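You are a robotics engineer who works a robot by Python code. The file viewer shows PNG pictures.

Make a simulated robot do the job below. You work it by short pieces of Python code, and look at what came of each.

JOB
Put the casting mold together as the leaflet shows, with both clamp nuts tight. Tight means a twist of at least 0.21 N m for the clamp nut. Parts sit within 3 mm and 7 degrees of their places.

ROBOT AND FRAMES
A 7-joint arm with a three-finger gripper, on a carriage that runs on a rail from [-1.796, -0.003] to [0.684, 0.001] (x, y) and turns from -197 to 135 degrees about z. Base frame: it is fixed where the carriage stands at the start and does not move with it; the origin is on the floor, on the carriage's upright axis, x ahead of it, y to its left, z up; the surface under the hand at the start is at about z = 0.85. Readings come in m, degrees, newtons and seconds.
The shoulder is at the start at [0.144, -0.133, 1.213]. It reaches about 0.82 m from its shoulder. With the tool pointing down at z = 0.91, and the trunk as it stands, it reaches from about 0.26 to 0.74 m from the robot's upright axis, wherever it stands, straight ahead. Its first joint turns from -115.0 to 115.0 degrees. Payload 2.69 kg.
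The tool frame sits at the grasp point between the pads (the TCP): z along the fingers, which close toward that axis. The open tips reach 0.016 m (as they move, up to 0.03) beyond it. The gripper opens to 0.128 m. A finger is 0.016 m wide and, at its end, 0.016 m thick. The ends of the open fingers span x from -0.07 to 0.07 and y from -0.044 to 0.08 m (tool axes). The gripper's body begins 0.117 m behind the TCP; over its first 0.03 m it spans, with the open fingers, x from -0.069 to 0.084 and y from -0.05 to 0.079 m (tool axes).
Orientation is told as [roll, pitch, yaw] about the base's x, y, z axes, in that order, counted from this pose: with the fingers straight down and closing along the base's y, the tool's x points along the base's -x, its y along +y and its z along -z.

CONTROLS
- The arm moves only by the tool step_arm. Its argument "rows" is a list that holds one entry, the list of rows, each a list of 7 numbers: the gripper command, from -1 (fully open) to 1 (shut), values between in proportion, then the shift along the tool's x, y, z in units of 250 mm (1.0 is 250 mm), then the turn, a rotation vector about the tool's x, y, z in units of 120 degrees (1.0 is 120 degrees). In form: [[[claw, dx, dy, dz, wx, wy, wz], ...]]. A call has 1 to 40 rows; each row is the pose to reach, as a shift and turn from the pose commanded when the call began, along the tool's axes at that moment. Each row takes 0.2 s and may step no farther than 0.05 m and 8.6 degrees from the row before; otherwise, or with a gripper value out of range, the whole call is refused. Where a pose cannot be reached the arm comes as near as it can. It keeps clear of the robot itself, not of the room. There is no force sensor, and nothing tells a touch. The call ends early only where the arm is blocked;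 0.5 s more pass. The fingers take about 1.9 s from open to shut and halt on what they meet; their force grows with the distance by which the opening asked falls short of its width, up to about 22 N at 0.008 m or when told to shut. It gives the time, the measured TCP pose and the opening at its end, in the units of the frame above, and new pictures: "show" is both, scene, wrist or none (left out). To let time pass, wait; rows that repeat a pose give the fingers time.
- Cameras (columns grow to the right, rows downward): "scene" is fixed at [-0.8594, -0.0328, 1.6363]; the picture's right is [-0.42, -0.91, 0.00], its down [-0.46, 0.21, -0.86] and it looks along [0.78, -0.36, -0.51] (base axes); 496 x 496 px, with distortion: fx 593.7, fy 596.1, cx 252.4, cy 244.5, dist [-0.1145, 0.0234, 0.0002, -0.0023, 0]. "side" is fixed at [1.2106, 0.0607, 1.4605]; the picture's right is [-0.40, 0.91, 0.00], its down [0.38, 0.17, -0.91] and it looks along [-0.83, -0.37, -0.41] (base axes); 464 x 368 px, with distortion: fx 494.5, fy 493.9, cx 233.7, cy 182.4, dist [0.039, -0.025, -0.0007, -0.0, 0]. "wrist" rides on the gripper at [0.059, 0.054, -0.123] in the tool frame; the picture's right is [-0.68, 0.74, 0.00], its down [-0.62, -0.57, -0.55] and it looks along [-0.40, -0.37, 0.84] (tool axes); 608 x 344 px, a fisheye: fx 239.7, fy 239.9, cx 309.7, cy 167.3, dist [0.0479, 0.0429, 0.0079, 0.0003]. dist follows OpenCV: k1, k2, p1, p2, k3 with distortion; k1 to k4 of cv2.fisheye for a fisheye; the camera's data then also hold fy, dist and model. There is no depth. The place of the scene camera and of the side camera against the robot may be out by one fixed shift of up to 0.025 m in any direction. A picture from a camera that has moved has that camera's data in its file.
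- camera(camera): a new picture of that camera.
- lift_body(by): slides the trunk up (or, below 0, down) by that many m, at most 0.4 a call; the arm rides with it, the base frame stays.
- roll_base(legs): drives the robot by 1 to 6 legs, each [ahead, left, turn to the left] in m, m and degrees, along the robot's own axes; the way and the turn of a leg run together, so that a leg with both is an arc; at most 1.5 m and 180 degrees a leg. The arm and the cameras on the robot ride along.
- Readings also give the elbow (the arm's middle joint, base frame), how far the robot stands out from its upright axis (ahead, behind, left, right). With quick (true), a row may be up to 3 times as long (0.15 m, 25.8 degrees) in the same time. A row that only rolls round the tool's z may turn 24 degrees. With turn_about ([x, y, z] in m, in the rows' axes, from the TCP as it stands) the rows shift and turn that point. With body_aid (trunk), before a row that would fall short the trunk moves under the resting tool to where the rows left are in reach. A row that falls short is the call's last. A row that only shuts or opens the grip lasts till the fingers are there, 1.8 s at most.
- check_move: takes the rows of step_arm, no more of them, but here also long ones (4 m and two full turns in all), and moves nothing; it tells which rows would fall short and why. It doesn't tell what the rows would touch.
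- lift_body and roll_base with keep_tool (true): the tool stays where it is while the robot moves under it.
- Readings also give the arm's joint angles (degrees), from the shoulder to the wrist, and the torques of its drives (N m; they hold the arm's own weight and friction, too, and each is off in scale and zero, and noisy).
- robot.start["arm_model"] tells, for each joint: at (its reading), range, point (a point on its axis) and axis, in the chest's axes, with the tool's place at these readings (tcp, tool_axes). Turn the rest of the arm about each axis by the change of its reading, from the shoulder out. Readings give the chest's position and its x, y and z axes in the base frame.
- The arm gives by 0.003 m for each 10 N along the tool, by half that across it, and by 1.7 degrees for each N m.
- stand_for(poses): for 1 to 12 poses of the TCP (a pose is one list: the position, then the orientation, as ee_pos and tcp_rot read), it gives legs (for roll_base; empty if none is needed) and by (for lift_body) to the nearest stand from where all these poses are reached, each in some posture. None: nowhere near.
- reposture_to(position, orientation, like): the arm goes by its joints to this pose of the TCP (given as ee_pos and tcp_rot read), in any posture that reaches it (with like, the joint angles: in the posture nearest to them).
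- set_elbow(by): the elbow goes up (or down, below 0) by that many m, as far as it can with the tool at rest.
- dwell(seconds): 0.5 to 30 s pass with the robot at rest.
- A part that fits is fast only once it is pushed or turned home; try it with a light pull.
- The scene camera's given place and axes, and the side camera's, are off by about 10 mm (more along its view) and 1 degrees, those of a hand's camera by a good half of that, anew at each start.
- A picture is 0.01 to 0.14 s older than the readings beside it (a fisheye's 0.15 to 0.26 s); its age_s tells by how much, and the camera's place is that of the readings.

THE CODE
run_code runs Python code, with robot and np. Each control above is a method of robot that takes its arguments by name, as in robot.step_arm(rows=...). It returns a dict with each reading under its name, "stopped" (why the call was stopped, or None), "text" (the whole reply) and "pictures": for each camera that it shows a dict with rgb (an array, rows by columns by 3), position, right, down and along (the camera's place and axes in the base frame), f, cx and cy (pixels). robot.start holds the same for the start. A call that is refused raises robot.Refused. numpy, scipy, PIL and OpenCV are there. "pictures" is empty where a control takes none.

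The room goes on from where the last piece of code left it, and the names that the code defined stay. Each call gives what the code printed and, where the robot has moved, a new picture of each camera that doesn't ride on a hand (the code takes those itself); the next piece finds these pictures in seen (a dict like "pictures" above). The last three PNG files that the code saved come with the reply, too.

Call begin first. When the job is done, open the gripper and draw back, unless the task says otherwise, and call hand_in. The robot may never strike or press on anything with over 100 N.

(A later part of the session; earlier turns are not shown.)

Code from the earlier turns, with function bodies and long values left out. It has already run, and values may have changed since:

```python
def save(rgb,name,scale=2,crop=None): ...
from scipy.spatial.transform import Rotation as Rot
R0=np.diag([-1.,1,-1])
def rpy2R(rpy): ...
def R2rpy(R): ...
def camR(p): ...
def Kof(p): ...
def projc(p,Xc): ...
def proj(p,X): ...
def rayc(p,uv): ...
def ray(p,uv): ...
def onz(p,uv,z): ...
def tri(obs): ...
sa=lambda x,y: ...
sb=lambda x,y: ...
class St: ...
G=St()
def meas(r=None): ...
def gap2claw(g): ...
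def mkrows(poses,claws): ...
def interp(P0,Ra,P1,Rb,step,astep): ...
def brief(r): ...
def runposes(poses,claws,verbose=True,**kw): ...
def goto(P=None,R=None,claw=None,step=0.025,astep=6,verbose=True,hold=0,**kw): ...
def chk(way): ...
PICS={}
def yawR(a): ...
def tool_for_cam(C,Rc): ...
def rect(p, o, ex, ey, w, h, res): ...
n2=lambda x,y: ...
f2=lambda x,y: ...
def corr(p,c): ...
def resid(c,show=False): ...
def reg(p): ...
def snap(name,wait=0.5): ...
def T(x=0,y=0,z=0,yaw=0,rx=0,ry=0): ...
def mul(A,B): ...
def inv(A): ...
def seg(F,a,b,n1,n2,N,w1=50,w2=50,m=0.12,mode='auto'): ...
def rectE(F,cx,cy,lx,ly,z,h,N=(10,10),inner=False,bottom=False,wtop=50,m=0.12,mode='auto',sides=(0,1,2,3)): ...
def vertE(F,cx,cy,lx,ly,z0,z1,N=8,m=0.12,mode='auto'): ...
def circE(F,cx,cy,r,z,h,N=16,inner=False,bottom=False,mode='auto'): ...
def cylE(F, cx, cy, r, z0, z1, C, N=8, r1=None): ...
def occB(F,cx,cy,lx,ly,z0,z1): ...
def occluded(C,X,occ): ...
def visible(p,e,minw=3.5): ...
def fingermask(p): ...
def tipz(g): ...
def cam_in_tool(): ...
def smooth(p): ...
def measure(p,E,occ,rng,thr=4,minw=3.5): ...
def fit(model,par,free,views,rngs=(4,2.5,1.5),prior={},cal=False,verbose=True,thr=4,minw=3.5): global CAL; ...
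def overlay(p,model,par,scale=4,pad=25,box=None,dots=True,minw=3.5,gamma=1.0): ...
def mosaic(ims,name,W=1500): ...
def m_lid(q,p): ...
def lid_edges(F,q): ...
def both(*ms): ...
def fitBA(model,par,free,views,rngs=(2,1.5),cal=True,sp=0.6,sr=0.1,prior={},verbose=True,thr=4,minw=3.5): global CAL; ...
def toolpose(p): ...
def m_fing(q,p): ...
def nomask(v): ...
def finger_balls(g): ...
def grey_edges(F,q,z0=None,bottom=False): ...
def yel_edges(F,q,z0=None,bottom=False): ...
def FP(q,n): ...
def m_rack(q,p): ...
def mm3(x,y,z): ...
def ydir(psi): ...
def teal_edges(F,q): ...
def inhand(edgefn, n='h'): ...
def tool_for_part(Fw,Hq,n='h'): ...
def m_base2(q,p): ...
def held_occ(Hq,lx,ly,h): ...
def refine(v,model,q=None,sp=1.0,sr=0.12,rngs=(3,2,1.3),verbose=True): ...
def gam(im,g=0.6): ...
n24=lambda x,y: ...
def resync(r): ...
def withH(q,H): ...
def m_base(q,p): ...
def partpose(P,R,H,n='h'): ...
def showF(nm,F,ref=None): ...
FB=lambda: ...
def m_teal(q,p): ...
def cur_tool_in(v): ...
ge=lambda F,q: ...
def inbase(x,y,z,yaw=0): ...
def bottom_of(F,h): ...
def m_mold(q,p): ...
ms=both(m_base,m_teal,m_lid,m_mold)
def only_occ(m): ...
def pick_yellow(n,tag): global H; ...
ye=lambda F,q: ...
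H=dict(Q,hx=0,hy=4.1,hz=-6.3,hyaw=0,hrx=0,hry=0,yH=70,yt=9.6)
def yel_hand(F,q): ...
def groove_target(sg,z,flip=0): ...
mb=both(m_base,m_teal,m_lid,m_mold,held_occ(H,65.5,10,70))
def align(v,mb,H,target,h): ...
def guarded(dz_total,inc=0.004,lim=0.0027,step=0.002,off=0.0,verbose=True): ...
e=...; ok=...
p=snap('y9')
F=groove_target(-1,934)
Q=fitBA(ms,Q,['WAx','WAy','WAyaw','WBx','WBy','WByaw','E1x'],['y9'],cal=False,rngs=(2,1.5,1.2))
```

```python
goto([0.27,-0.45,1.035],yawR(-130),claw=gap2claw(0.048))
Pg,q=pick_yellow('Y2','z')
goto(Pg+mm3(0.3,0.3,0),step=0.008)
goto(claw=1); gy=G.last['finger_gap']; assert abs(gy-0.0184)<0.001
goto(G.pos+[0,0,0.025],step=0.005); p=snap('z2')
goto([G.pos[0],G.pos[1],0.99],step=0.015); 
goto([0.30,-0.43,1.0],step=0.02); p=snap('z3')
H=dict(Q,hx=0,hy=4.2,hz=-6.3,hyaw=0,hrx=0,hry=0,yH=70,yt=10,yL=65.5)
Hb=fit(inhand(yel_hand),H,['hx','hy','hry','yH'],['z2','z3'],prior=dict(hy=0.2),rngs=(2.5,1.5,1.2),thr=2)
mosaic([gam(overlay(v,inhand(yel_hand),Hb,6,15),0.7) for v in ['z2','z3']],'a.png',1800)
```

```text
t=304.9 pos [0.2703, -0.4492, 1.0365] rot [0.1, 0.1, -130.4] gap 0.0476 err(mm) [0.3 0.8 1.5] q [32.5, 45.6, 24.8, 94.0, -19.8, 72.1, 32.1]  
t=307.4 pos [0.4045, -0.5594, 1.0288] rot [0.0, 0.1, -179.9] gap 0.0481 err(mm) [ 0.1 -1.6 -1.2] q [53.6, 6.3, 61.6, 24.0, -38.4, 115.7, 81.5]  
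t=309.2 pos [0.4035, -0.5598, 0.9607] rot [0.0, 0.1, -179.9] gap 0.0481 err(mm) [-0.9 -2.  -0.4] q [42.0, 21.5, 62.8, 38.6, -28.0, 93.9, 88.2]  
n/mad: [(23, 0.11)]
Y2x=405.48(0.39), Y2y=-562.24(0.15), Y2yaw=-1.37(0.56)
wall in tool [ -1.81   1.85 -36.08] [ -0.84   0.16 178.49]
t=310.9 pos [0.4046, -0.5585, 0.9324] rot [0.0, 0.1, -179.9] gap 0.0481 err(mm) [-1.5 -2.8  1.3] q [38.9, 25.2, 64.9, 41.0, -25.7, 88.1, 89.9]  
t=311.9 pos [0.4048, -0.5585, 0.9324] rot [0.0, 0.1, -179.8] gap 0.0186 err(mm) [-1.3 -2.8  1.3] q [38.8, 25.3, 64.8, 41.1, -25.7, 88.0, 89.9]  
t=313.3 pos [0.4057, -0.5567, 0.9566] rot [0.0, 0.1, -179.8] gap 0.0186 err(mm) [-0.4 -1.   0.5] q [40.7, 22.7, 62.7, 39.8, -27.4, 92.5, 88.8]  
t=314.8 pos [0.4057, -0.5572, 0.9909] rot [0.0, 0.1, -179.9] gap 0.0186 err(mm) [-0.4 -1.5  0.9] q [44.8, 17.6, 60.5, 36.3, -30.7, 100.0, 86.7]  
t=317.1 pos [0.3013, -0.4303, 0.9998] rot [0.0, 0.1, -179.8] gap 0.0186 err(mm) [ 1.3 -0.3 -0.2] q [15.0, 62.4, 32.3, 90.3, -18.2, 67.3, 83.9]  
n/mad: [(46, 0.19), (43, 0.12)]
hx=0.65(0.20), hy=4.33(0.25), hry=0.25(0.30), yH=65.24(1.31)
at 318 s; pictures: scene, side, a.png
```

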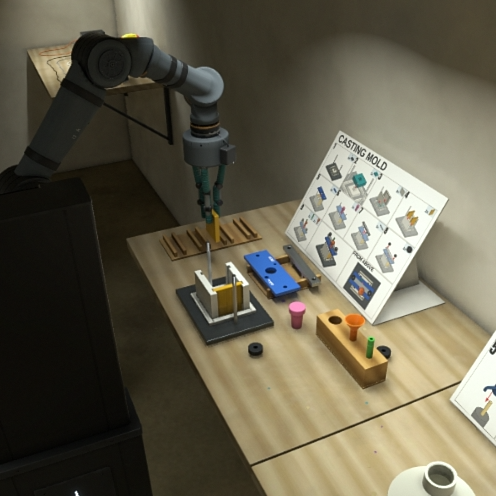

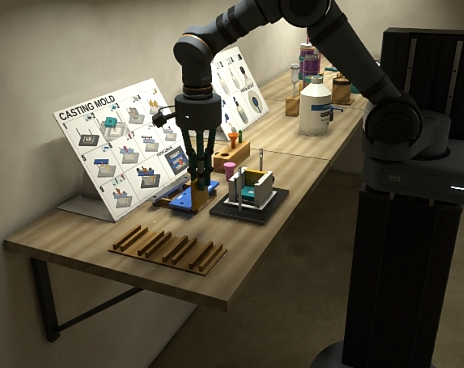

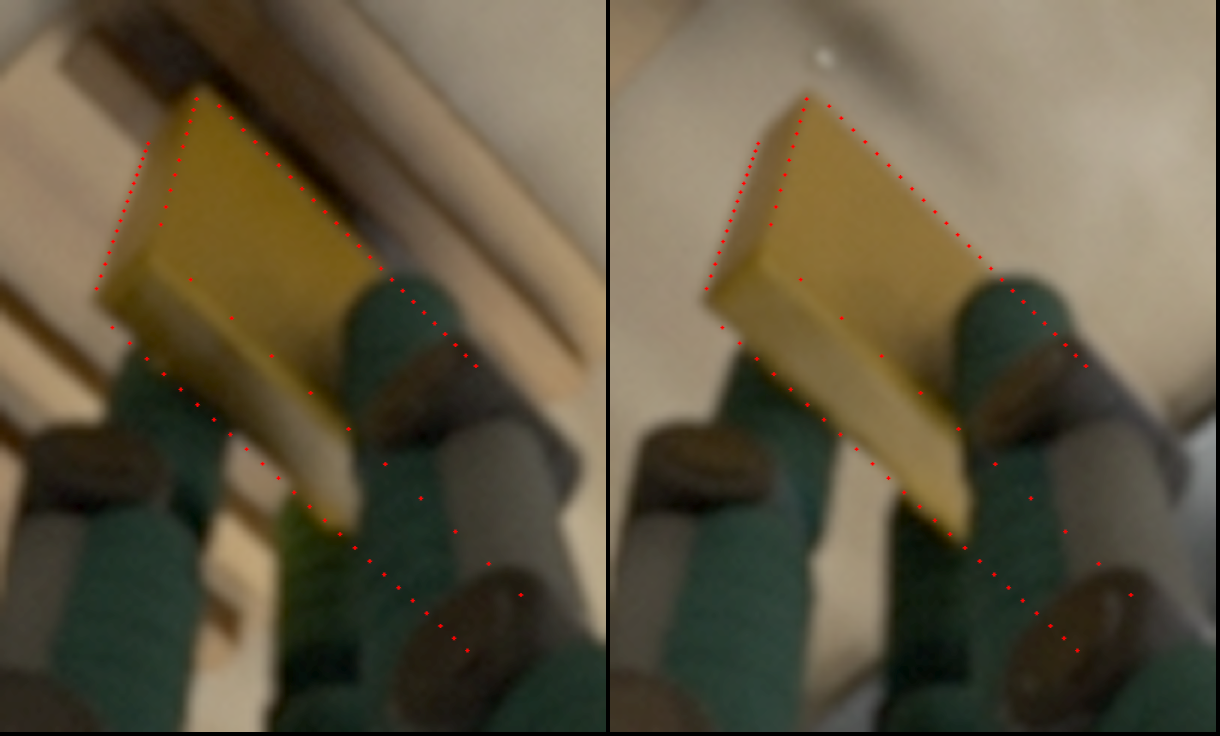

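```python
H.update(hx=0.7,hy=4.35,hz=-5.9,hyaw=0,hrx=-0.3,hry=0.1,yH=70,yt=10,yL=65.5)
tg=groove_target(1,946)
P,R=tool_for_part(mul(tg,T(0,0,70)),H); print(P,R2rpy(R))
goto([G.pos[0],G.pos[1],1.075],step=0.02)
r=chk([([P[0],P[1],1.075],R),([P[0],P[1],0.94],R)]); assert 'every row is in reach' in r['text']
goto([P[0],P[1],1.075],R,step=0.02)
assert abs(G.last['finger_gap']-gy)<0.001
goto(P,R,step=0.012); p=snap('z4')
mb=both(m_base,m_teal,m_lid,m_mold,held_occ(H,65.5,10,70))
e,Fb=align('z4',mb,H,groove_target(1,936),70)
q=fitBA(mb,Q,['WAx','WAy','WBx','WBy','WAyaw','WByaw'],['z4','y9'],cal=False,rngs=(1.5,1.2))
for n in Q['inmold']: showF(n,FP(q,n),FB())
mosaic([gam(overlay('z4',both(mb,inhand(yel_hand)),withH(Q,H),4,box=(160,0,460,270)),0.8)],'a.png')
```

```text
span 67.30779419826185 yaw 90.26144464058265
[ 0.1522 -0.3832  1.0219] [ 0.3    -0.1    90.2609]
t=318.8 pos [0.3001, -0.4318, 1.0746] rot [0.0, 0.1, -179.9] gap 0.0186 err(mm) [ 0.1 -1.8 -0.4] q [20.4, 55.8, 25.4, 83.2, -24.4, 84.7, 79.1]  
every row is in reach
t=322.2 pos [0.1531, -0.3825, 1.0742] rot [0.1, -0.1, 90.1] gap 0.0186 err(mm) [ 0.9  0.7 -0.8] q [16.0, 83.7, 17.0, 96.7, -22.3, 78.5, 147.9]  
t=323.6 pos [0.1524, -0.3834, 1.0214] rot [0.1, -0.2, 90.3] gap 0.0186 err(mm) [ 0.2 -0.2 -0.5] q [12.7, 87.2, 22.5, 101.8, -18.0, 65.4, 152.1]  
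span 67.30779419826185 yaw 90.26144464058265
n/mad: [(317, 0.25)]

z4 tool - cmd [-0.4  -0.15  0.41] [-0.07 -0.24 -0.04]
bottom/target [-0.23  0.08 10.39] [-0.24  0.07 -0.04]
n/mad: [(312, 0.25), (328, 0.2)]
WAx=114.35(0.12), WAy=-418.45(0.09), WBx=113.95(0.12), WBy=-346.89(0.10), WAyaw=0.46(0.15), WByaw=180.28(0.18)
WA [ -0.18 -35.54 934.08] [0.   0.   0.28]
WB [ -0.35  36.03 934.08] [   0.     0.  -179.9]
E1 [-34.01  -0.09 934.  ] [ 0.    0.   90.31]
at 324 s; pictures: scene, side, a.png
```

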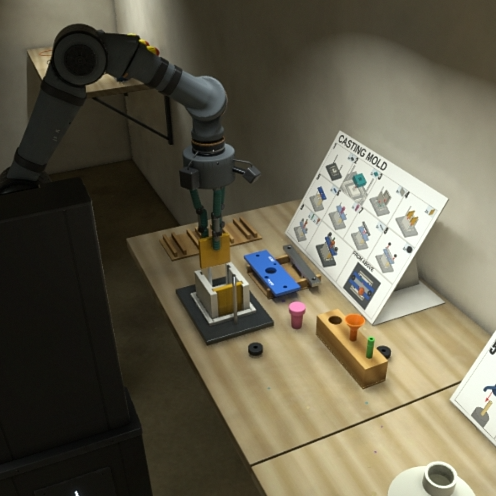

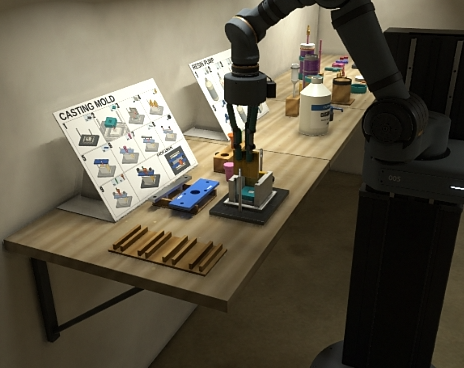

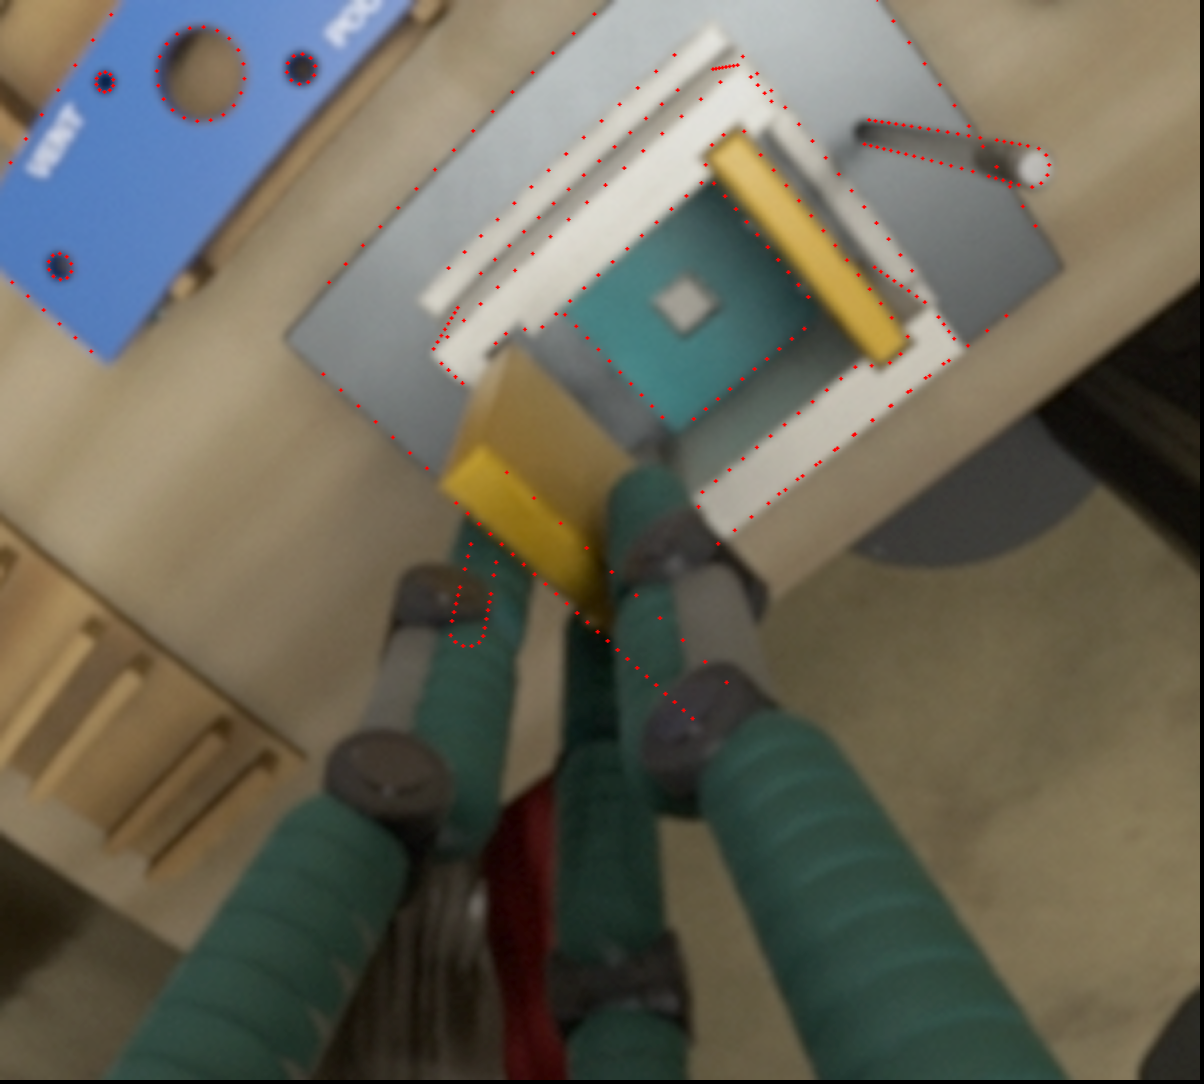

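```python
Q=q
e,Fb=align('z4',mb,H,groove_target(1,936),70)
goto(G.pos+e*[0.6,0.6,1],step=0.003); p=snap('z5')
e,Fb=align('z5',mb,H,groove_target(1,930),70); print(e*1000,G.last['joint torques'])
assert np.abs(e[:2]).max()<0.0009
goto(G.pos+e*[0.5,0.5,1],step=0.0015); print(G.last['joint torques'])
ok=guarded(0.003,inc=0.003) and guarded(0.033)
p=snap('z7'); e,Fb=align('z7',mb,H,groove_target(1,863.8),70); print(e*1000)
if ok and np.abs(e[:2]).max()<0.0012:
    goto(G.pos+e*[0.5,0.5,0],verbose=False)
    ok=guarded(-e[2]+0.001)
    p=snap('z8'); e,Fb=align('z8',mb,H,groove_target(1,863.8),70); print(e*1000)
mosaic([gam(overlay(p,both(mb,inhand(yel_hand)),withH(Q,H),4,box=(160,0,460,270)),0.8)],'a.png')
```

```text
span 67.12231807402567 yaw 90.32037839026141
n/mad: [(307, 0.24)]

z4 tool - cmd [-0.41 -0.25  0.89] [ 0.03 -0.22 -0.05]
bottom/target [-0.3  -0.04 10.88] [-0.22 -0.03 -0.11]
t=325.1 pos [0.1532, -0.3847, 1.0107] rot [0.1, -0.1, 90.3] gap 0.0186 err(mm) [ 1.  -1.6 -0.3] q [12.0, 87.8, 23.8, 102.6, -17.2, 62.9, 153.0]  
span 67.12231807402567 yaw 90.32037839026141
n/mad: [(305, 0.23)]

z5 tool - cmd [-0.31 -0.65  0.94] [-0.06 -0.24 -0.05]
bottom/target [-0.64 -0.14  6.04] [-0.24  0.06 -0.11]
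[-0.1414  0.6426 -6.0439] [0.15, 0.12, -10.6, -4.84, -0.07, 0.08, -0.01]
t=327.0 pos [0.153, -0.3827, 1.0047] rot [0.1, -0.2, 90.3] gap 0.0186 err(mm) [ 0.9  0.  -0.3] q [11.7, 88.3, 24.4, 103.2, -16.7, 61.5, 153.3]  
[0.24, -0.02, -10.57, -5.06, -0.03, 0.05, 0.02]
z 1002.0 [ 0.2 -0.9  0.1] [-0.69, 0.72, -11.09, -4.45, 0.0, -0.05] 0.0186
z 998.0 [ 0.9  0.3 -1.1] [-0.5, 0.57, -10.99, -4.28, -0.01, -0.06] 0.0186
z 994.0 [ 0.5 -0.5  1. ] [-0.62, 0.7, -10.94, -4.28, 0.03, -0.04] 0.0186
z 990.0 [ 0.9 -0.2 -0.9] [-0.58, 0.24, -10.88, -4.26, 0.0, -0.04] 0.0186
z 986.0 [-0.8 -1.3 -0.5] [-0.49, 0.64, -11.21, -4.25, 0.02, -0.03] 0.0186
z 982.0 [-0.4  0.4 -0.4] [-0.63, 0.56, -11.13, -4.13, 0.0, -0.02] 0.0186
z 978.0 [-0.1 -0.7  0.1] [-0.59, 0.42, -11.15, -4.26, 0.01, -0.07] 0.0186
z 974.0 [-0.1 -1.4  0.9] [-0.53, 0.5, -11.32, -4.06, 0.0, -0.06] 0.0186
z 970.0 [ 0.2 -1.2  0.2] [-0.35, 0.18, -11.31, -4.16, 0.04, -0.04] 0.0186
z 969.0 [ 0.6 -0.9 -0.9] [-0.48, 0.55, -11.17, -4.32, 0.02, -0.03] 0.0186
span 67.12231807402567 yaw 90.32037839026141
n/mad: [(311, 0.25)]

z7 tool - cmd [-0.59 -0.74  0.42] [-0.02 -0.23 -0.06]
bottom/target [-0.35  0.23 29.68] [-0.23  0.02 -0.12]
[  0.2261   0.3475 -29.6794]
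z 965.0 [ 1.1  0.8 -1.1] [-0.64, 0.54, -11.3, -4.19, 0.04, -0.04] 0.0186
z 961.0 [ 0.7  0.3 -0.4] [-0.62, 0.67, -11.54, -4.2, 0.03, -0.07] 0.0186
z 957.0 [ 0.9 -1.   0. ] [-0.43, 0.39, -11.67, -4.03, 0.02, -0.08] 0.0186
z 953.0 [ 0.5 -0.1  0.2] [-0.77, 0.54, -11.43, -3.77, 0.05, -0.08] 0.0186
z 949.0 [ 0.5 -0.5  0.1] [-0.6, 0.52, -11.56, -4.01, 0.06, -0.08] 0.0186
z 945.0 [ 0.8  0.2 -0.1] [-0.58, 0.67, -11.57, -3.86, 0.06, -0.03] 0.0186
z 941.0 [0.7 0.3 0. ] [-0.52, 0.45, -11.46, -3.58, 0.04, -0.06] 0.0186
z 938.3 [ 0.5 -0.7  0.6] [0.25, 0.84, -9.28, -3.22, -0.2, -0.05] 0.0186
span 67.12231807402567 yaw 90.32037839026141
n/mad: [(304, 0.28)]

z8 tool - cmd [-0.66 -0.28  2.1 ] [-0.22 -0.44 -0.06]
bottom/target [ 0.   -0.1   0.67] [-0.44  0.23 -0.12]
[-0.1027 -0.003  -0.6695]
at 341 s; pictures: scene, side, a.png
```

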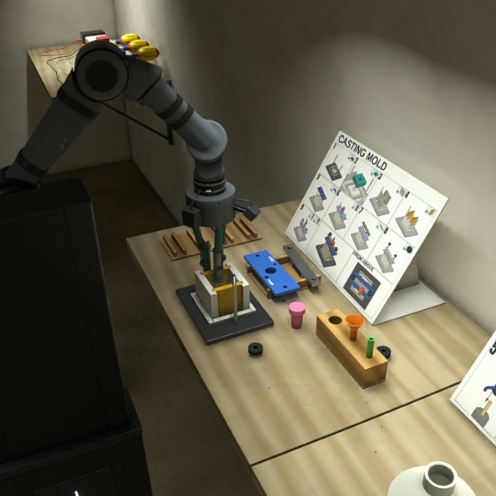

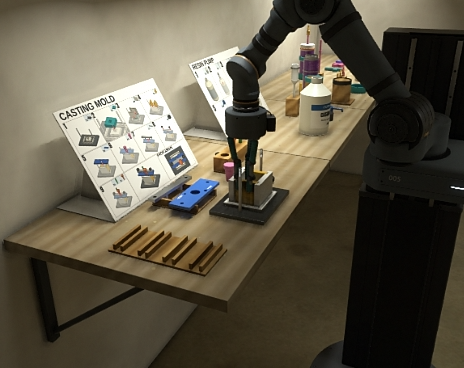

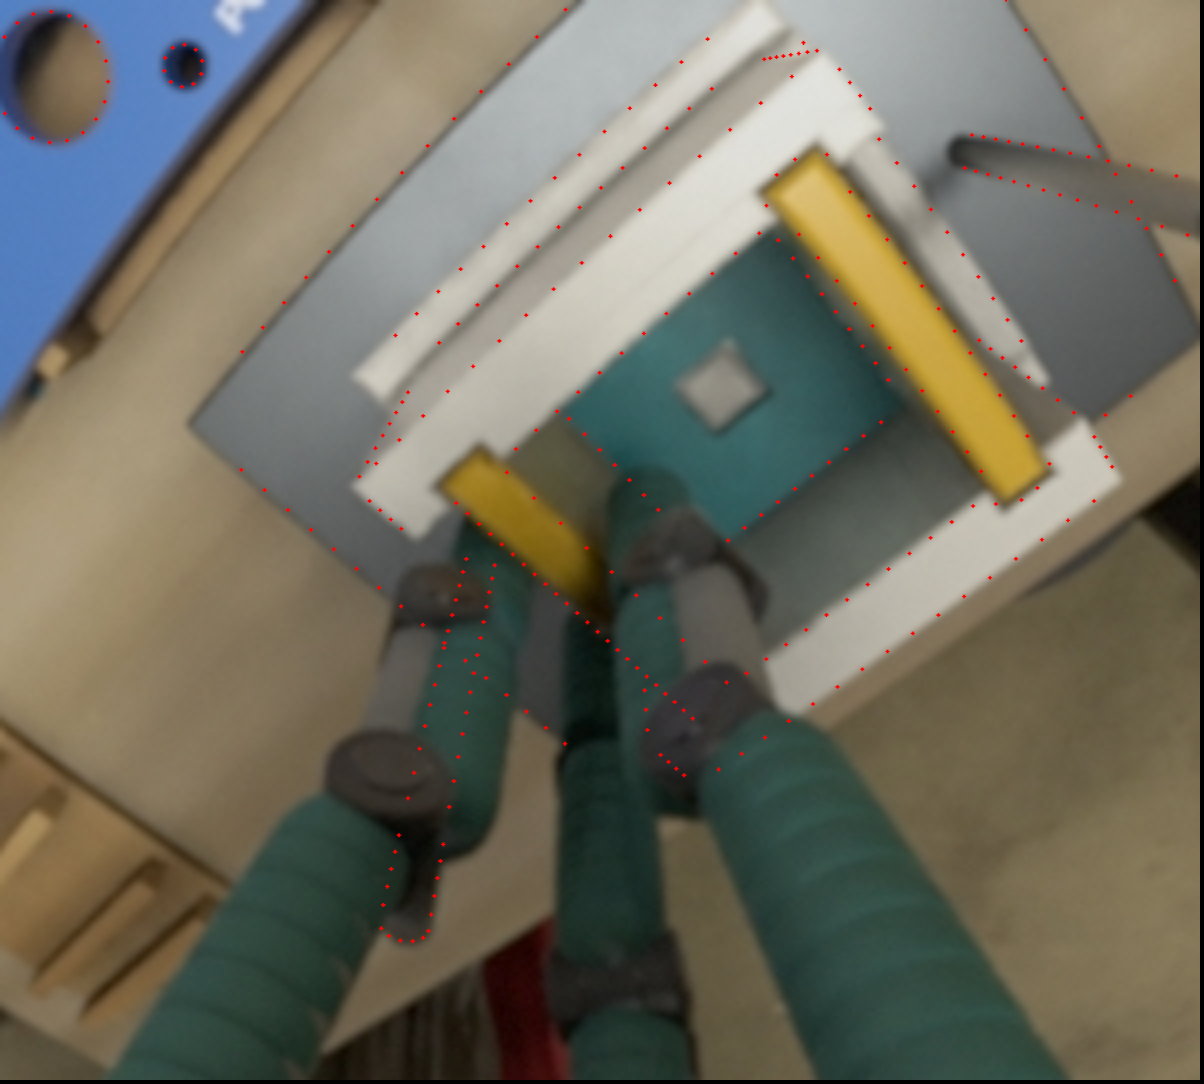

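```python
goto(G.pos+mm3(0,0,1.2),step=0.002)
goto(claw=gap2claw(0.0255))
goto(G.pos+[0,0,0.03],step=0.005)
goto([G.pos[0],G.pos[1],1.03],step=0.015)
goto([0.12,-0.385,1.025],yawR(-227),claw=-1,hold=4); p=snap('n0')
goto([0.12,-0.40,1.025],yawR(-137),astep=8); p=snap('n1')
goto([0.165,-0.55,1.03],yawR(-137)); goto([0.165,-0.55,0.98]); p=snap('n2')
goto([0.165,-0.56,0.98],yawR(-47),astep=8); p=snap('n3')
F=groove_target(1,934); Q.update(E2x=F[0][0]*1000,E2y=F[0][1]*1000,E2z=934,E2yaw=90.3,inmold=('WA','WB','E1','E2'),inrack=())
Q=fitBA(ms,Q,['WAx','WAy','WAz','WAyaw','WBx','WBy','WBz','WByaw','E1x','E2x','E1z','E2z'],['n0','n1'],cal=False,rngs=(2,1.5,1.2))
for n in Q['inmold']: showF(n,FP(Q,n),FB())
mosaic([overlay(v,m_mold,Q,4,20) for v in ['n0','n1']],'a.png')
save(PICS['n2']['rgb'],'b.png',2.4);save(PICS['n3']['rgb'],'c.png',2.4)
```

```text
t=341.2 pos [0.1526, -0.3834, 0.939] rot [0.0, 0.1, 90.2] gap 0.0186 err(mm) [ 0.4 -0.8 -0.5] q [8.6, 91.4, 32.9, 106.4, -12.4, 47.2, 157.4]  
t=341.8 pos [0.1527, -0.3816, 0.9383] rot [0.1, 0.1, 90.2] gap 0.0257 err(mm) [ 0.5  1.  -1.2] q [8.5, 91.4, 33.1, 106.5, -12.4, 47.0, 157.6]  
t=343.4 pos [0.1517, -0.3825, 0.9699] rot [0.1, 0.1, 90.3] gap 0.0257 err(mm) [-0.5  0.1  0.4] q [9.9, 90.1, 28.7, 105.5, -14.2, 53.3, 155.7]  
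t=344.7 pos [0.1524, -0.3817, 1.0296] rot [0.1, 0.1, 90.2] gap 0.026 err(mm) [ 0.2  0.9 -0.4] q [13.2, 86.7, 21.1, 101.9, -18.4, 66.8, 151.6]  
t=347.2 pos [0.1203, -0.3838, 1.0246] rot [-0.1, 0.2, 132.8] gap 0.1279 err(mm) [ 0.3  1.2 -0.4] q [18.4, 86.8, 20.8, 103.8, -17.4, 64.9, 104.1]  
t=350.6 pos [0.1203, -0.399, 1.0248] rot [0.3, -0.1, -137.0] gap 0.1279 err(mm) [ 0.3  1.  -0.2] q [25.4, 78.8, 20.0, 105.0, -17.3, 64.3, 15.3]  
t=352.9 pos [0.1638, -0.5499, 1.0305] rot [-0.1, 0.0, -137.3] gap 0.1279 err(mm) [-1.2  0.1  0.5] q [42.7, 48.8, 39.9, 68.3, -24.8, 85.4, 20.9]  
t=353.7 pos [0.1658, -0.5502, 0.9804] rot [0.1, 0.1, -137.2] gap 0.1279 err(mm) [ 0.8 -0.2  0.4] q [39.1, 53.2, 44.6, 71.8, -20.8, 75.0, 23.8]  
t=356.9 pos [0.1653, -0.5605, 0.9798] rot [0.1, 0.0, -46.9] gap 0.1279 err(mm) [ 0.3 -0.5 -0.2] q [50.9, 38.4, 41.8, 77.4, -19.8, 71.7, -62.4]  
span 67.12231807402567 yaw 90.32037839026141
n/mad: [(342, 0.23), (391, 0.21)]
WAx=114.57(0.13), WAy=-418.21(0.09), WAz=934.26(0.34), WAyaw=0.36(0.16), WBx=114.30(0.13), WBy=-347.33(0.15), WBz=934.96(0.37), WByaw=180.20(0.17), E1x=80.27(0.19), E2x=147.67(0.10), E1z=932.13(0.49), E2z=933.16(0.46)
WA [  0.03 -35.3  934.26] [0.   0.   0.18]
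WB [ -0.    35.59 934.96] [   0.      0.   -179.98]
E1 [-34.15  -0.09 932.13] [ 0.    0.   90.31]
E2 [ 33.25   0.35 933.16] [ 0.    0.   90.11]
at 357 s; pictures: scene, side, a.png, b.png, c.png
```

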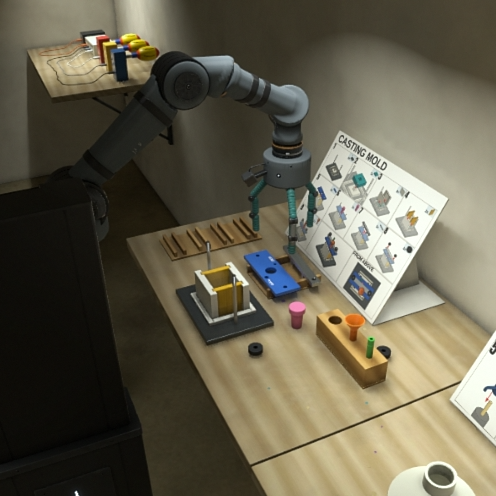

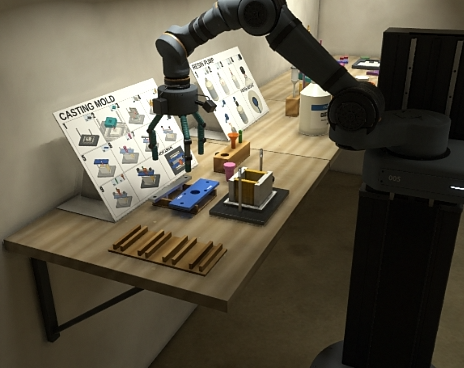

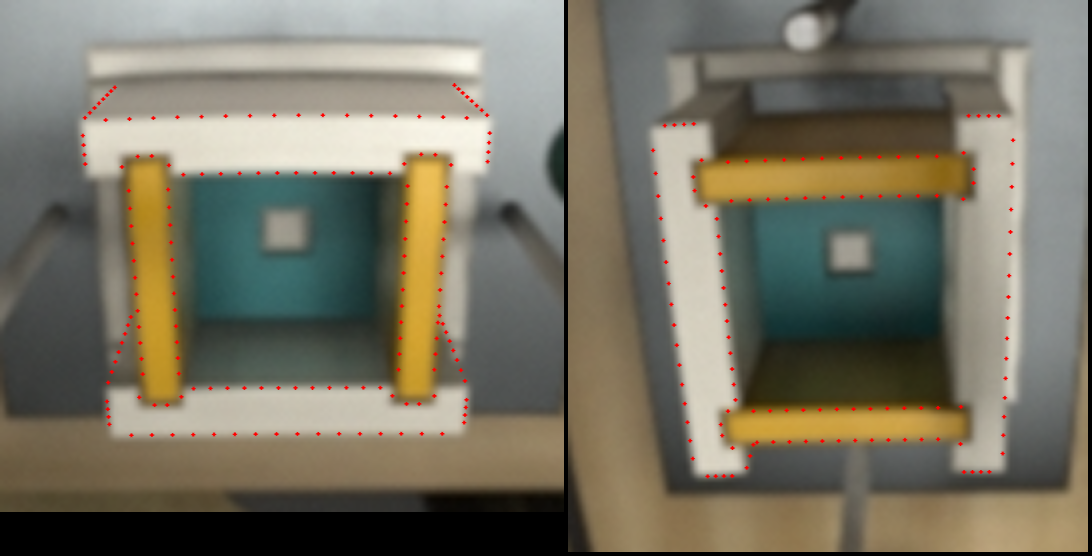

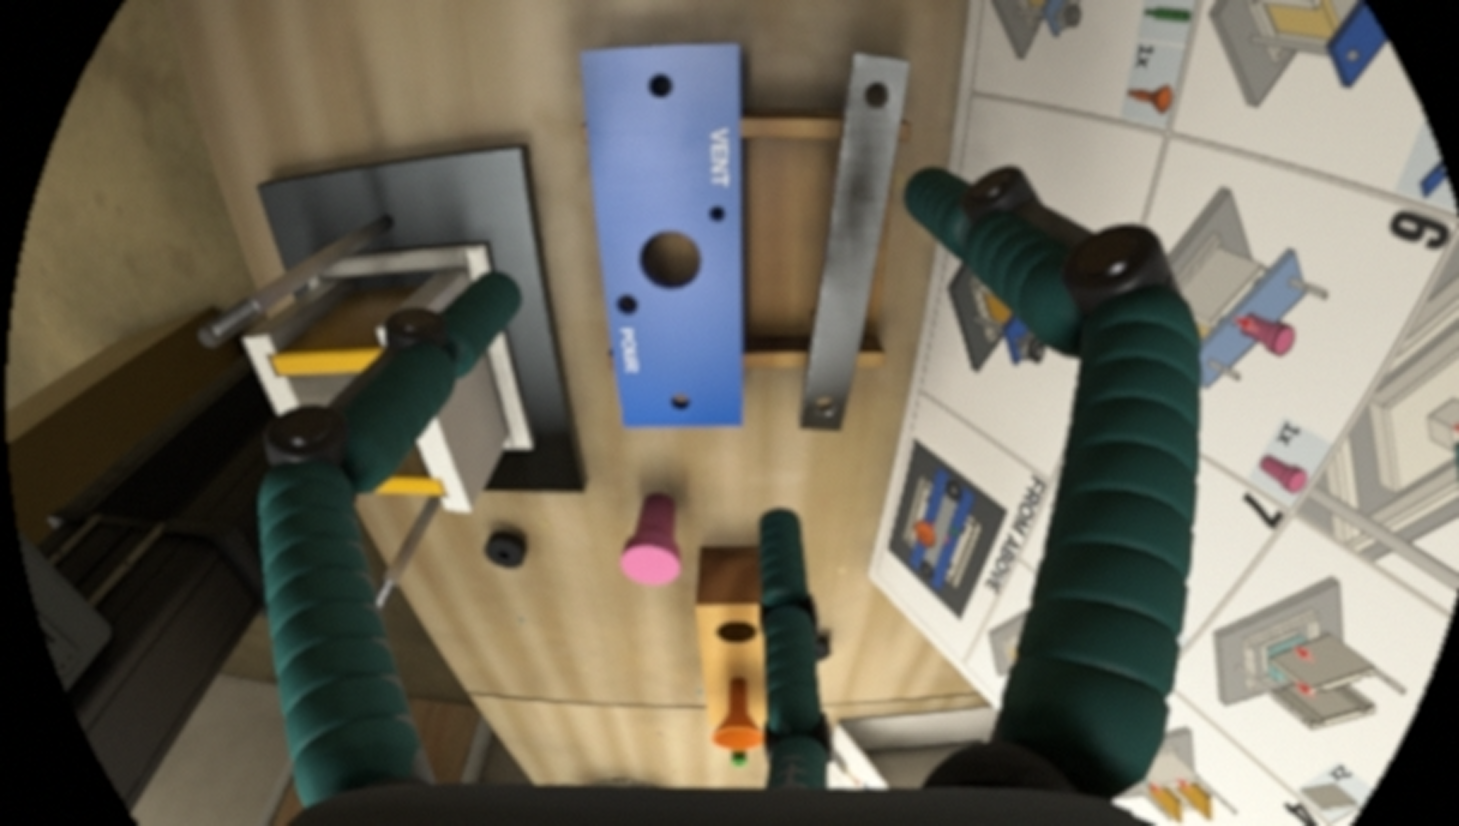

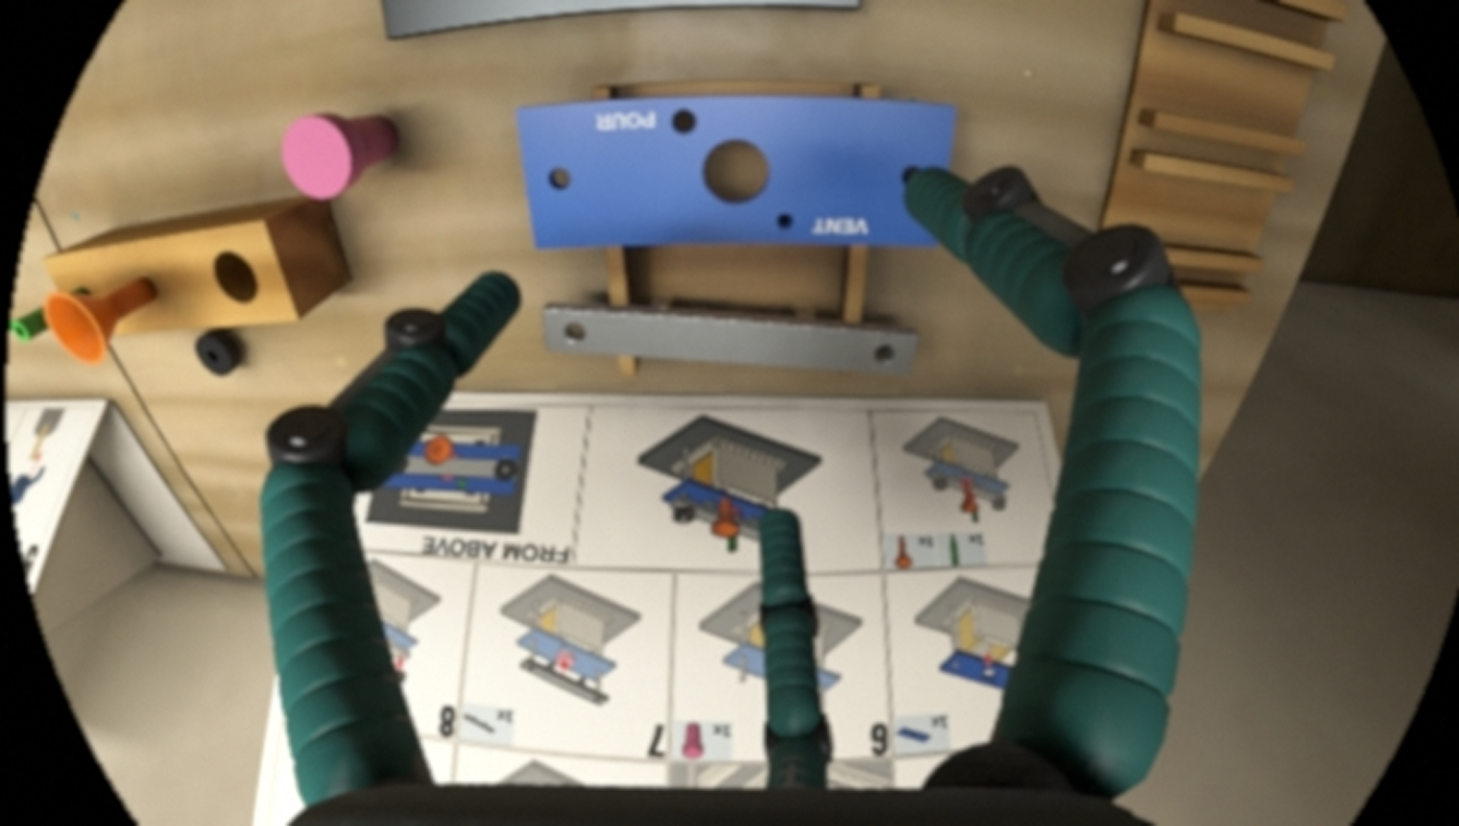

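```python
def look(v,X,size=0.11,N=520,g=0.7):
    p=PICS[v] if isinstance(v,str) else v; X=np.array(X,float); d=X-p['position']; D=np.linalg.norm(d); d/=D
    ex=np.cross(d,[0,0,1.]); ex/=np.linalg.norm(ex); ey=np.cross(d,ex)
    return gam(rect(p,X-ex*size-ey*size*0.7,ex,ey,2*size,1.4*size,2*size/N),g)
X=[0.165,-0.56,0.875]
mosaic([look(v,X,0.12,740) for v in ['A0','D0','D1','b0','y0','L1']],'a.png',1500)
```

```text
at 357 s; pictures: a.png
```

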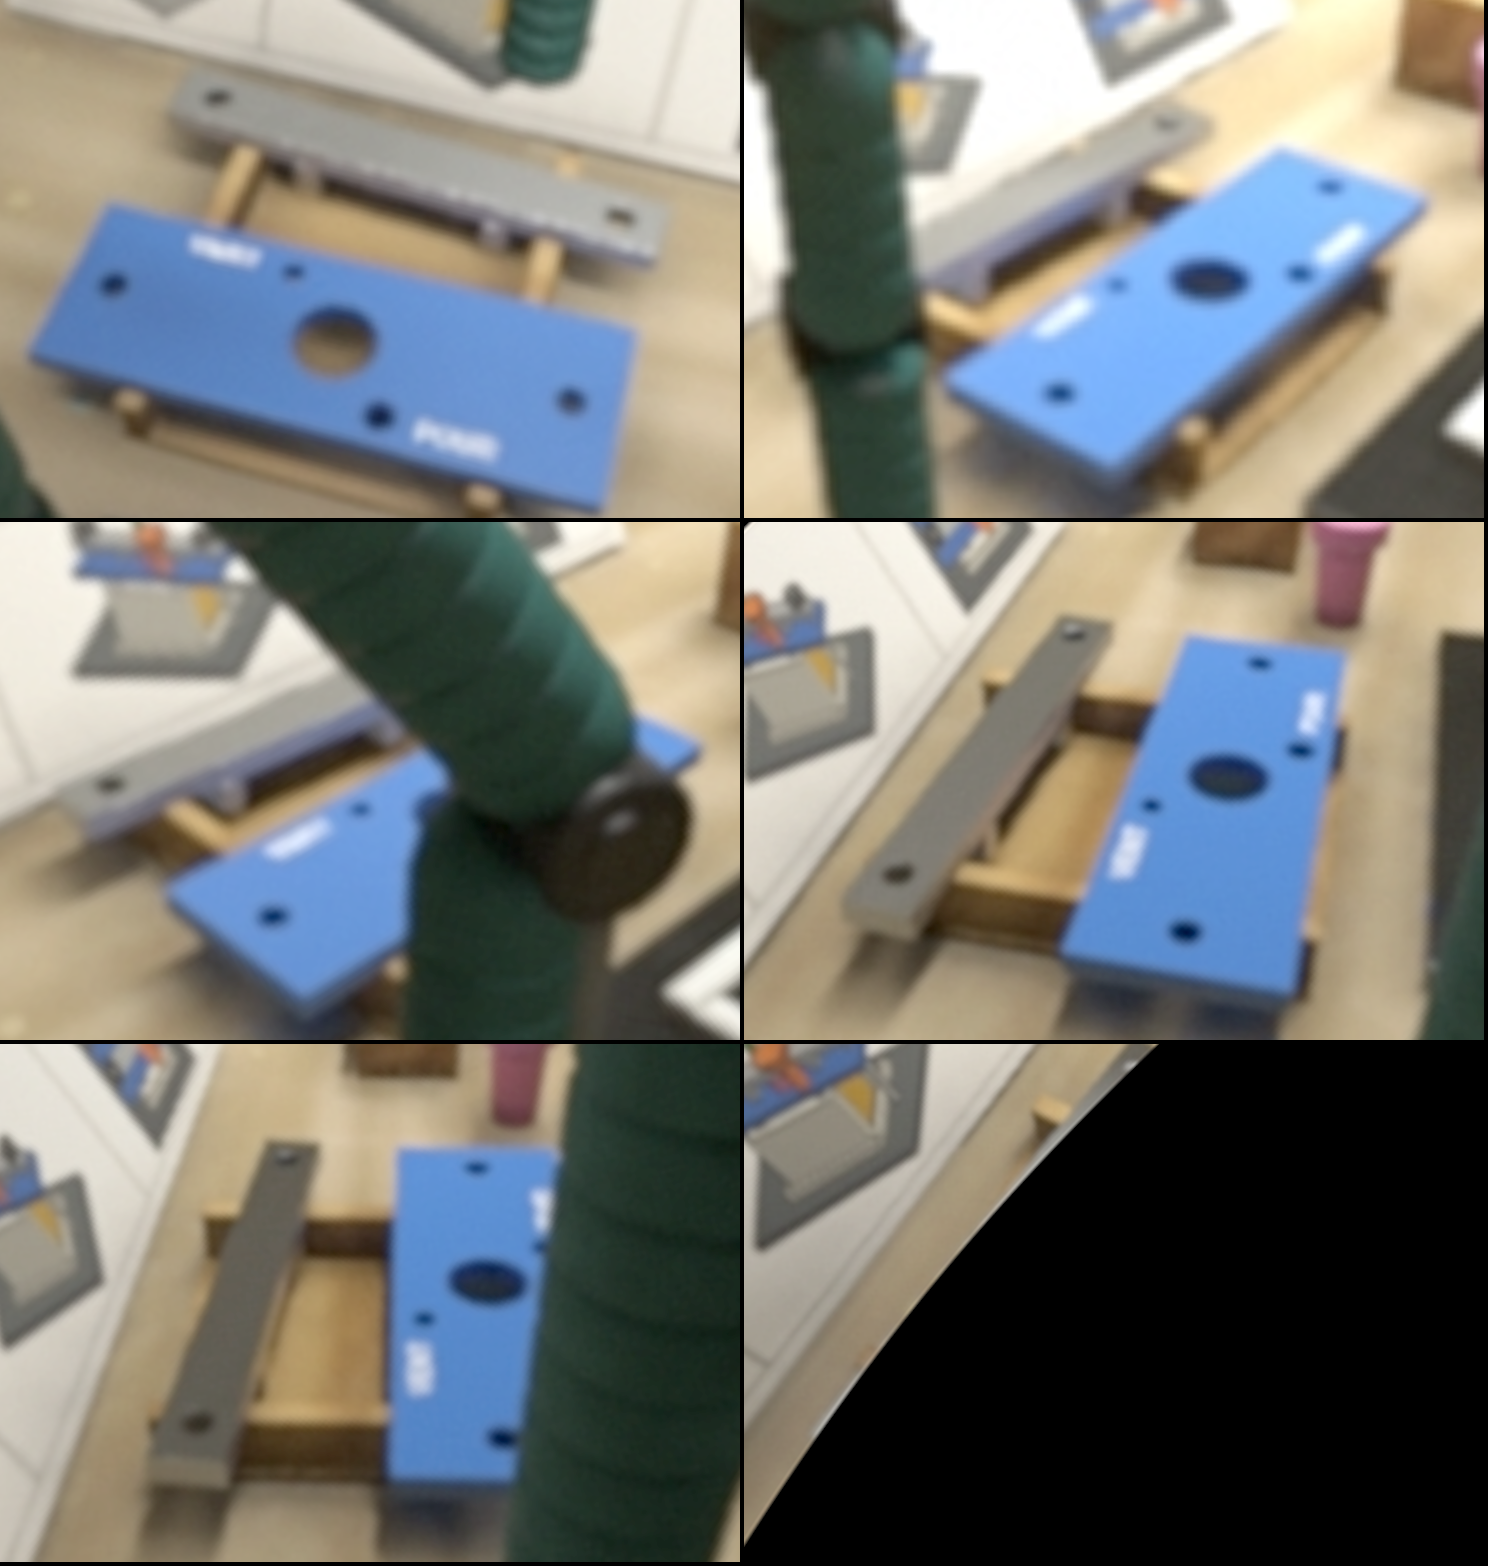

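```python
def bar_edges(F,q):
    E=rectE(F,0,0,q['rL'],q['rW'],0,q['rH'],(24,4),wtop=q['rW'],m=0.06,mode='sil')+rectE(F,0,0,q['rL'],q['rW'],-q['rH'],q['rH'],(24,4),bottom=True,m=0.06,mode='sil')
    for sg in(-1,1): E+=circE(F,sg*q['rhx'],0,q['rhr'],0,6,12,inner=True,mode='top')
    return E
def m_bar(q,p):
    F=FP(q,'r'); return bar_edges(F,q),[occB(F,0,0,q['rL'],q['rW'],-q['rH'],0)]
def m_stand(q,p):
    F=T(q['sx'],q['sy'],q['sz'],0.2); E=[]; FL_=FP(q,'l')
    for sg in(-1,1): E+=rectE(F,sg*q['sdx'],0,q['sw'],q['sL'],0,18,(2,30),wtop=q['sw'],m=0.03,mode='top',sides=(2,3))+rectE(F,sg*q['sdx'],0,q['sw'],q['sL'],0,18,(2,30),wtop=q['sw'],m=0.35,mode='top',sides=(0,1))
    E+=rectE(FL_,0,0,q['lL'],q['lW'],-q['lH'],q['lH'],(16,8),bottom=True,mode='sil')
    return E,[occB(FL_,0,0,q['lL'],q['lW'],-q['lH'],0)]
print(onz(PICS['n3'],[n24(603,92),n24(869,90),n24(628,370)],0.874),onz(PICS['n2'],[n24(905,128),n24(880,358)],0.874))
print(tri([(PICS['n3'],n24(575,331)),(PICS['n2'],n24(825,405))]),tri([(PICS['n3'],n24(885,352)),(PICS['n2'],n24(876,95))]))
Q.update(rx=162.5,ry=-598.3,rz=885,ryaw=-5,rL=168,rW=22,rH=10,rhx=72.1,rhr=4,sx=165,sy=-553,sz=874,sdx=49,sw=7,sL=130,lH=8)
mst=both(m_lid,m_bar,m_stand)
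Q=fit(mst,Q,['rx','ry','rz','ryaw','rL','rW','sx','sdx','sy','sL'],['n2','n3','A2','A0','L0','y0','b0'],rngs=(4,2.5))
Q=fitBA(mst,Q,['rx','ry','rz','ryaw','rL','rW','rH','rhx','rhr','sx','sdx','sy','sL','sz','sw','lH','lhr','lcr','lpr','lvr','lpx','lpy','lvx','lvy','lW','lL','lhx'],['n2','n3','A2','A0','L0','y0','b0','D1','D0','z4','y4','C2','B1'],rngs=(2,1.5,1.2),cal=False,minw=2.5)
mosaic([overlay(v,mst,Q,4,8,minw=2.5) for v in ['n2','n3','b0']],'a.png',1500)
```

```text
[[ 0.1118 -0.49    0.874 ]
 [ 0.2178 -0.4893  0.874 ]
 [ 0.1114 -0.6196  0.874 ]] [[ 0.2211 -0.6203  0.874 ]
 [ 0.1125 -0.6206  0.874 ]]
(array([ 0.09  , -0.5941,  0.8813]), [array([-0.,  0.]), array([-0., -0.])]) (array([ 0.2345, -0.6051,  0.8823]), [array([-0.2,  0.2]), array([-0.2, -0.2])])
n/mad: [(194, 0.23), (186, 0.29), (182, 0.18), (192, 0.15), (68, 0.86), (165, 0.74), (182, 0.38)]
rx=162.17(0.13), ry=-598.89(0.15), rz=884.14(0.20), ryaw=-4.76(0.08), rL=171.98(0.46), rW=21.58(0.27), sx=165.11(0.11), sdx=46.82(0.11), sy=-556.59(0.25), sL=127.10(0.50)
n/mad: [(183, 0.12), (167, 0.15), (181, 0.14), (184, 0.15), (81, 0.17), (150, 0.17), (169, 0.15), (61, 0.2), (132, 0.36), (104, 0.12), (191, 0.16), (101, 0.11), (93, 0.09)]
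rx=162.60(0.09), ry=-599.27(0.11), rz=882.97(0.14), ryaw=-4.73(0.05), rL=173.24(0.27), rW=21.81(0.15), rH=8.91(0.20), rhx=71.82(0.09), rhr=4.13(0.05), sx=165.16(0.08), sdx=47.26(0.11), sy=-555.98(0.18), sL=125.73(0.36), sz=873.82(0.15), sw=5.64(0.20), lH=7.99(0.37), lhr=3.99(0.05), lcr=12.78(0.04), lpr=4.11(0.06), lvr=2.70(0.05), lpx=-20.05(0.09), lpy=20.50(0.09), lvx=19.95(0.09), lvy=-20.42(0.09), lW=60.61(0.12), lL=173.97(0.17), lhx=72.03(0.09)
at 357 s; pictures: a.png
```

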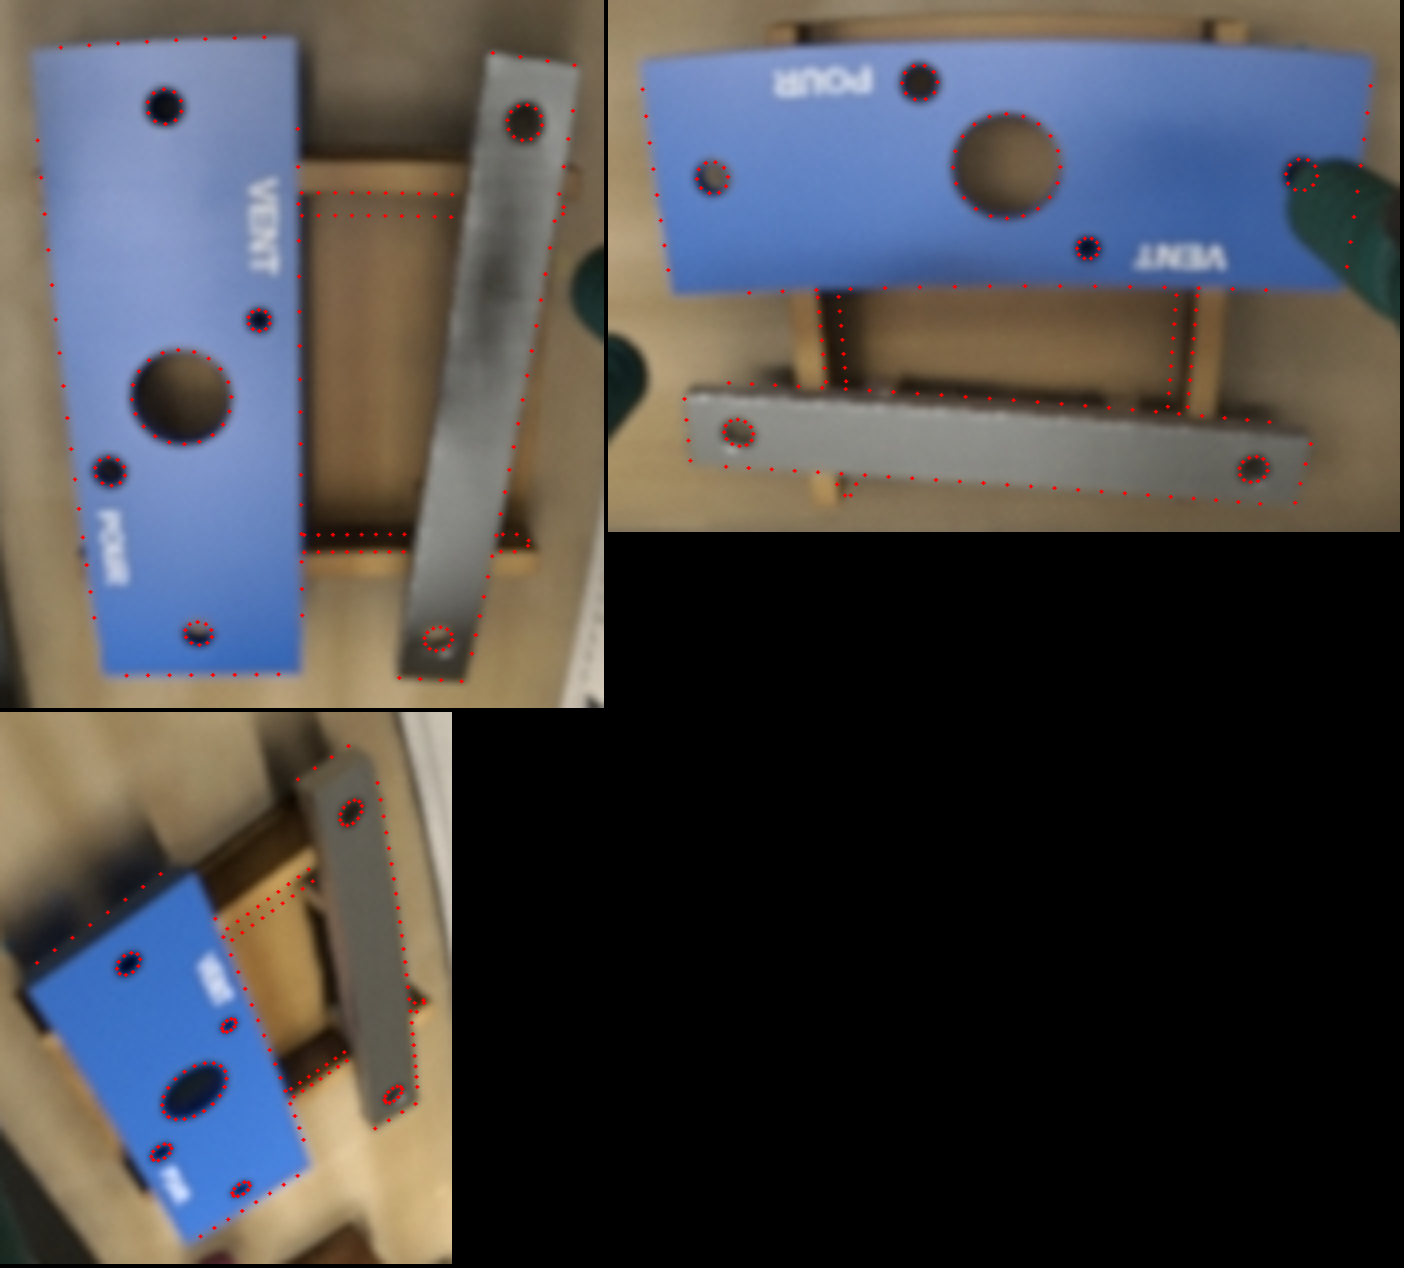

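```python
Q.update(sdx=54,sw=8,sL=135,sy=-554)
psi=-180+Q['lyaw']
Pg=mm3(Q['lx'],Q['ly'],899.4)-ydir(psi)*0.0125
goto([0.165,-0.53,1.03],yawR(-100),astep=8,claw=gap2claw(0.101))
goto([Pg[0],Pg[1],1.03],yawR(psi),astep=8)
goto(Pg+[0,0,0.018],step=0.015); p=snap('l0')
msl=both(m_lid,m_bar,m_base,m_mold)
P1,R1=refine('l0',msl); showF('lid in tool',FP(Q,'l'),(P1,R1@R0))
mosaic([overlay('l0',msl,Q,2.4,box=(0,0,608,344))],'a.png')
```

```text
t=359.4 pos [0.1632, -0.531, 1.0291] rot [0.2, 0.1, -100.5] gap 0.1007 err(mm) [-1.8 -1.  -0.9] q [43.9, 47.5, 34.9, 77.8, -22.4, 79.6, -13.7]  
t=361.9 pos [0.164, -0.5105, 1.0313] rot [0.1, 0.3, 179.9] gap 0.1007 err(mm) [-1.  -0.2  1.3] q [31.1, 63.2, 36.7, 74.3, -23.1, 81.7, 62.3]  
t=363.8 pos [0.1649, -0.5105, 0.9171] rot [-0.1, 0.2, -180.0] gap 0.1007 err(mm) [-0.1 -0.2 -0.3] q [24.9, 70.1, 49.1, 78.8, -16.1, 60.9, 68.1]  
n/mad: [(295, 0.22)]

l0 tool - cmd [-0.25  0.32  0.73] [-0.11 -0.36 -0.13]
lid in tool [ -0.05  12.75 -35.86] [   0.11    0.36 -179.87]
at 364 s; pictures: scene, side, a.png
```

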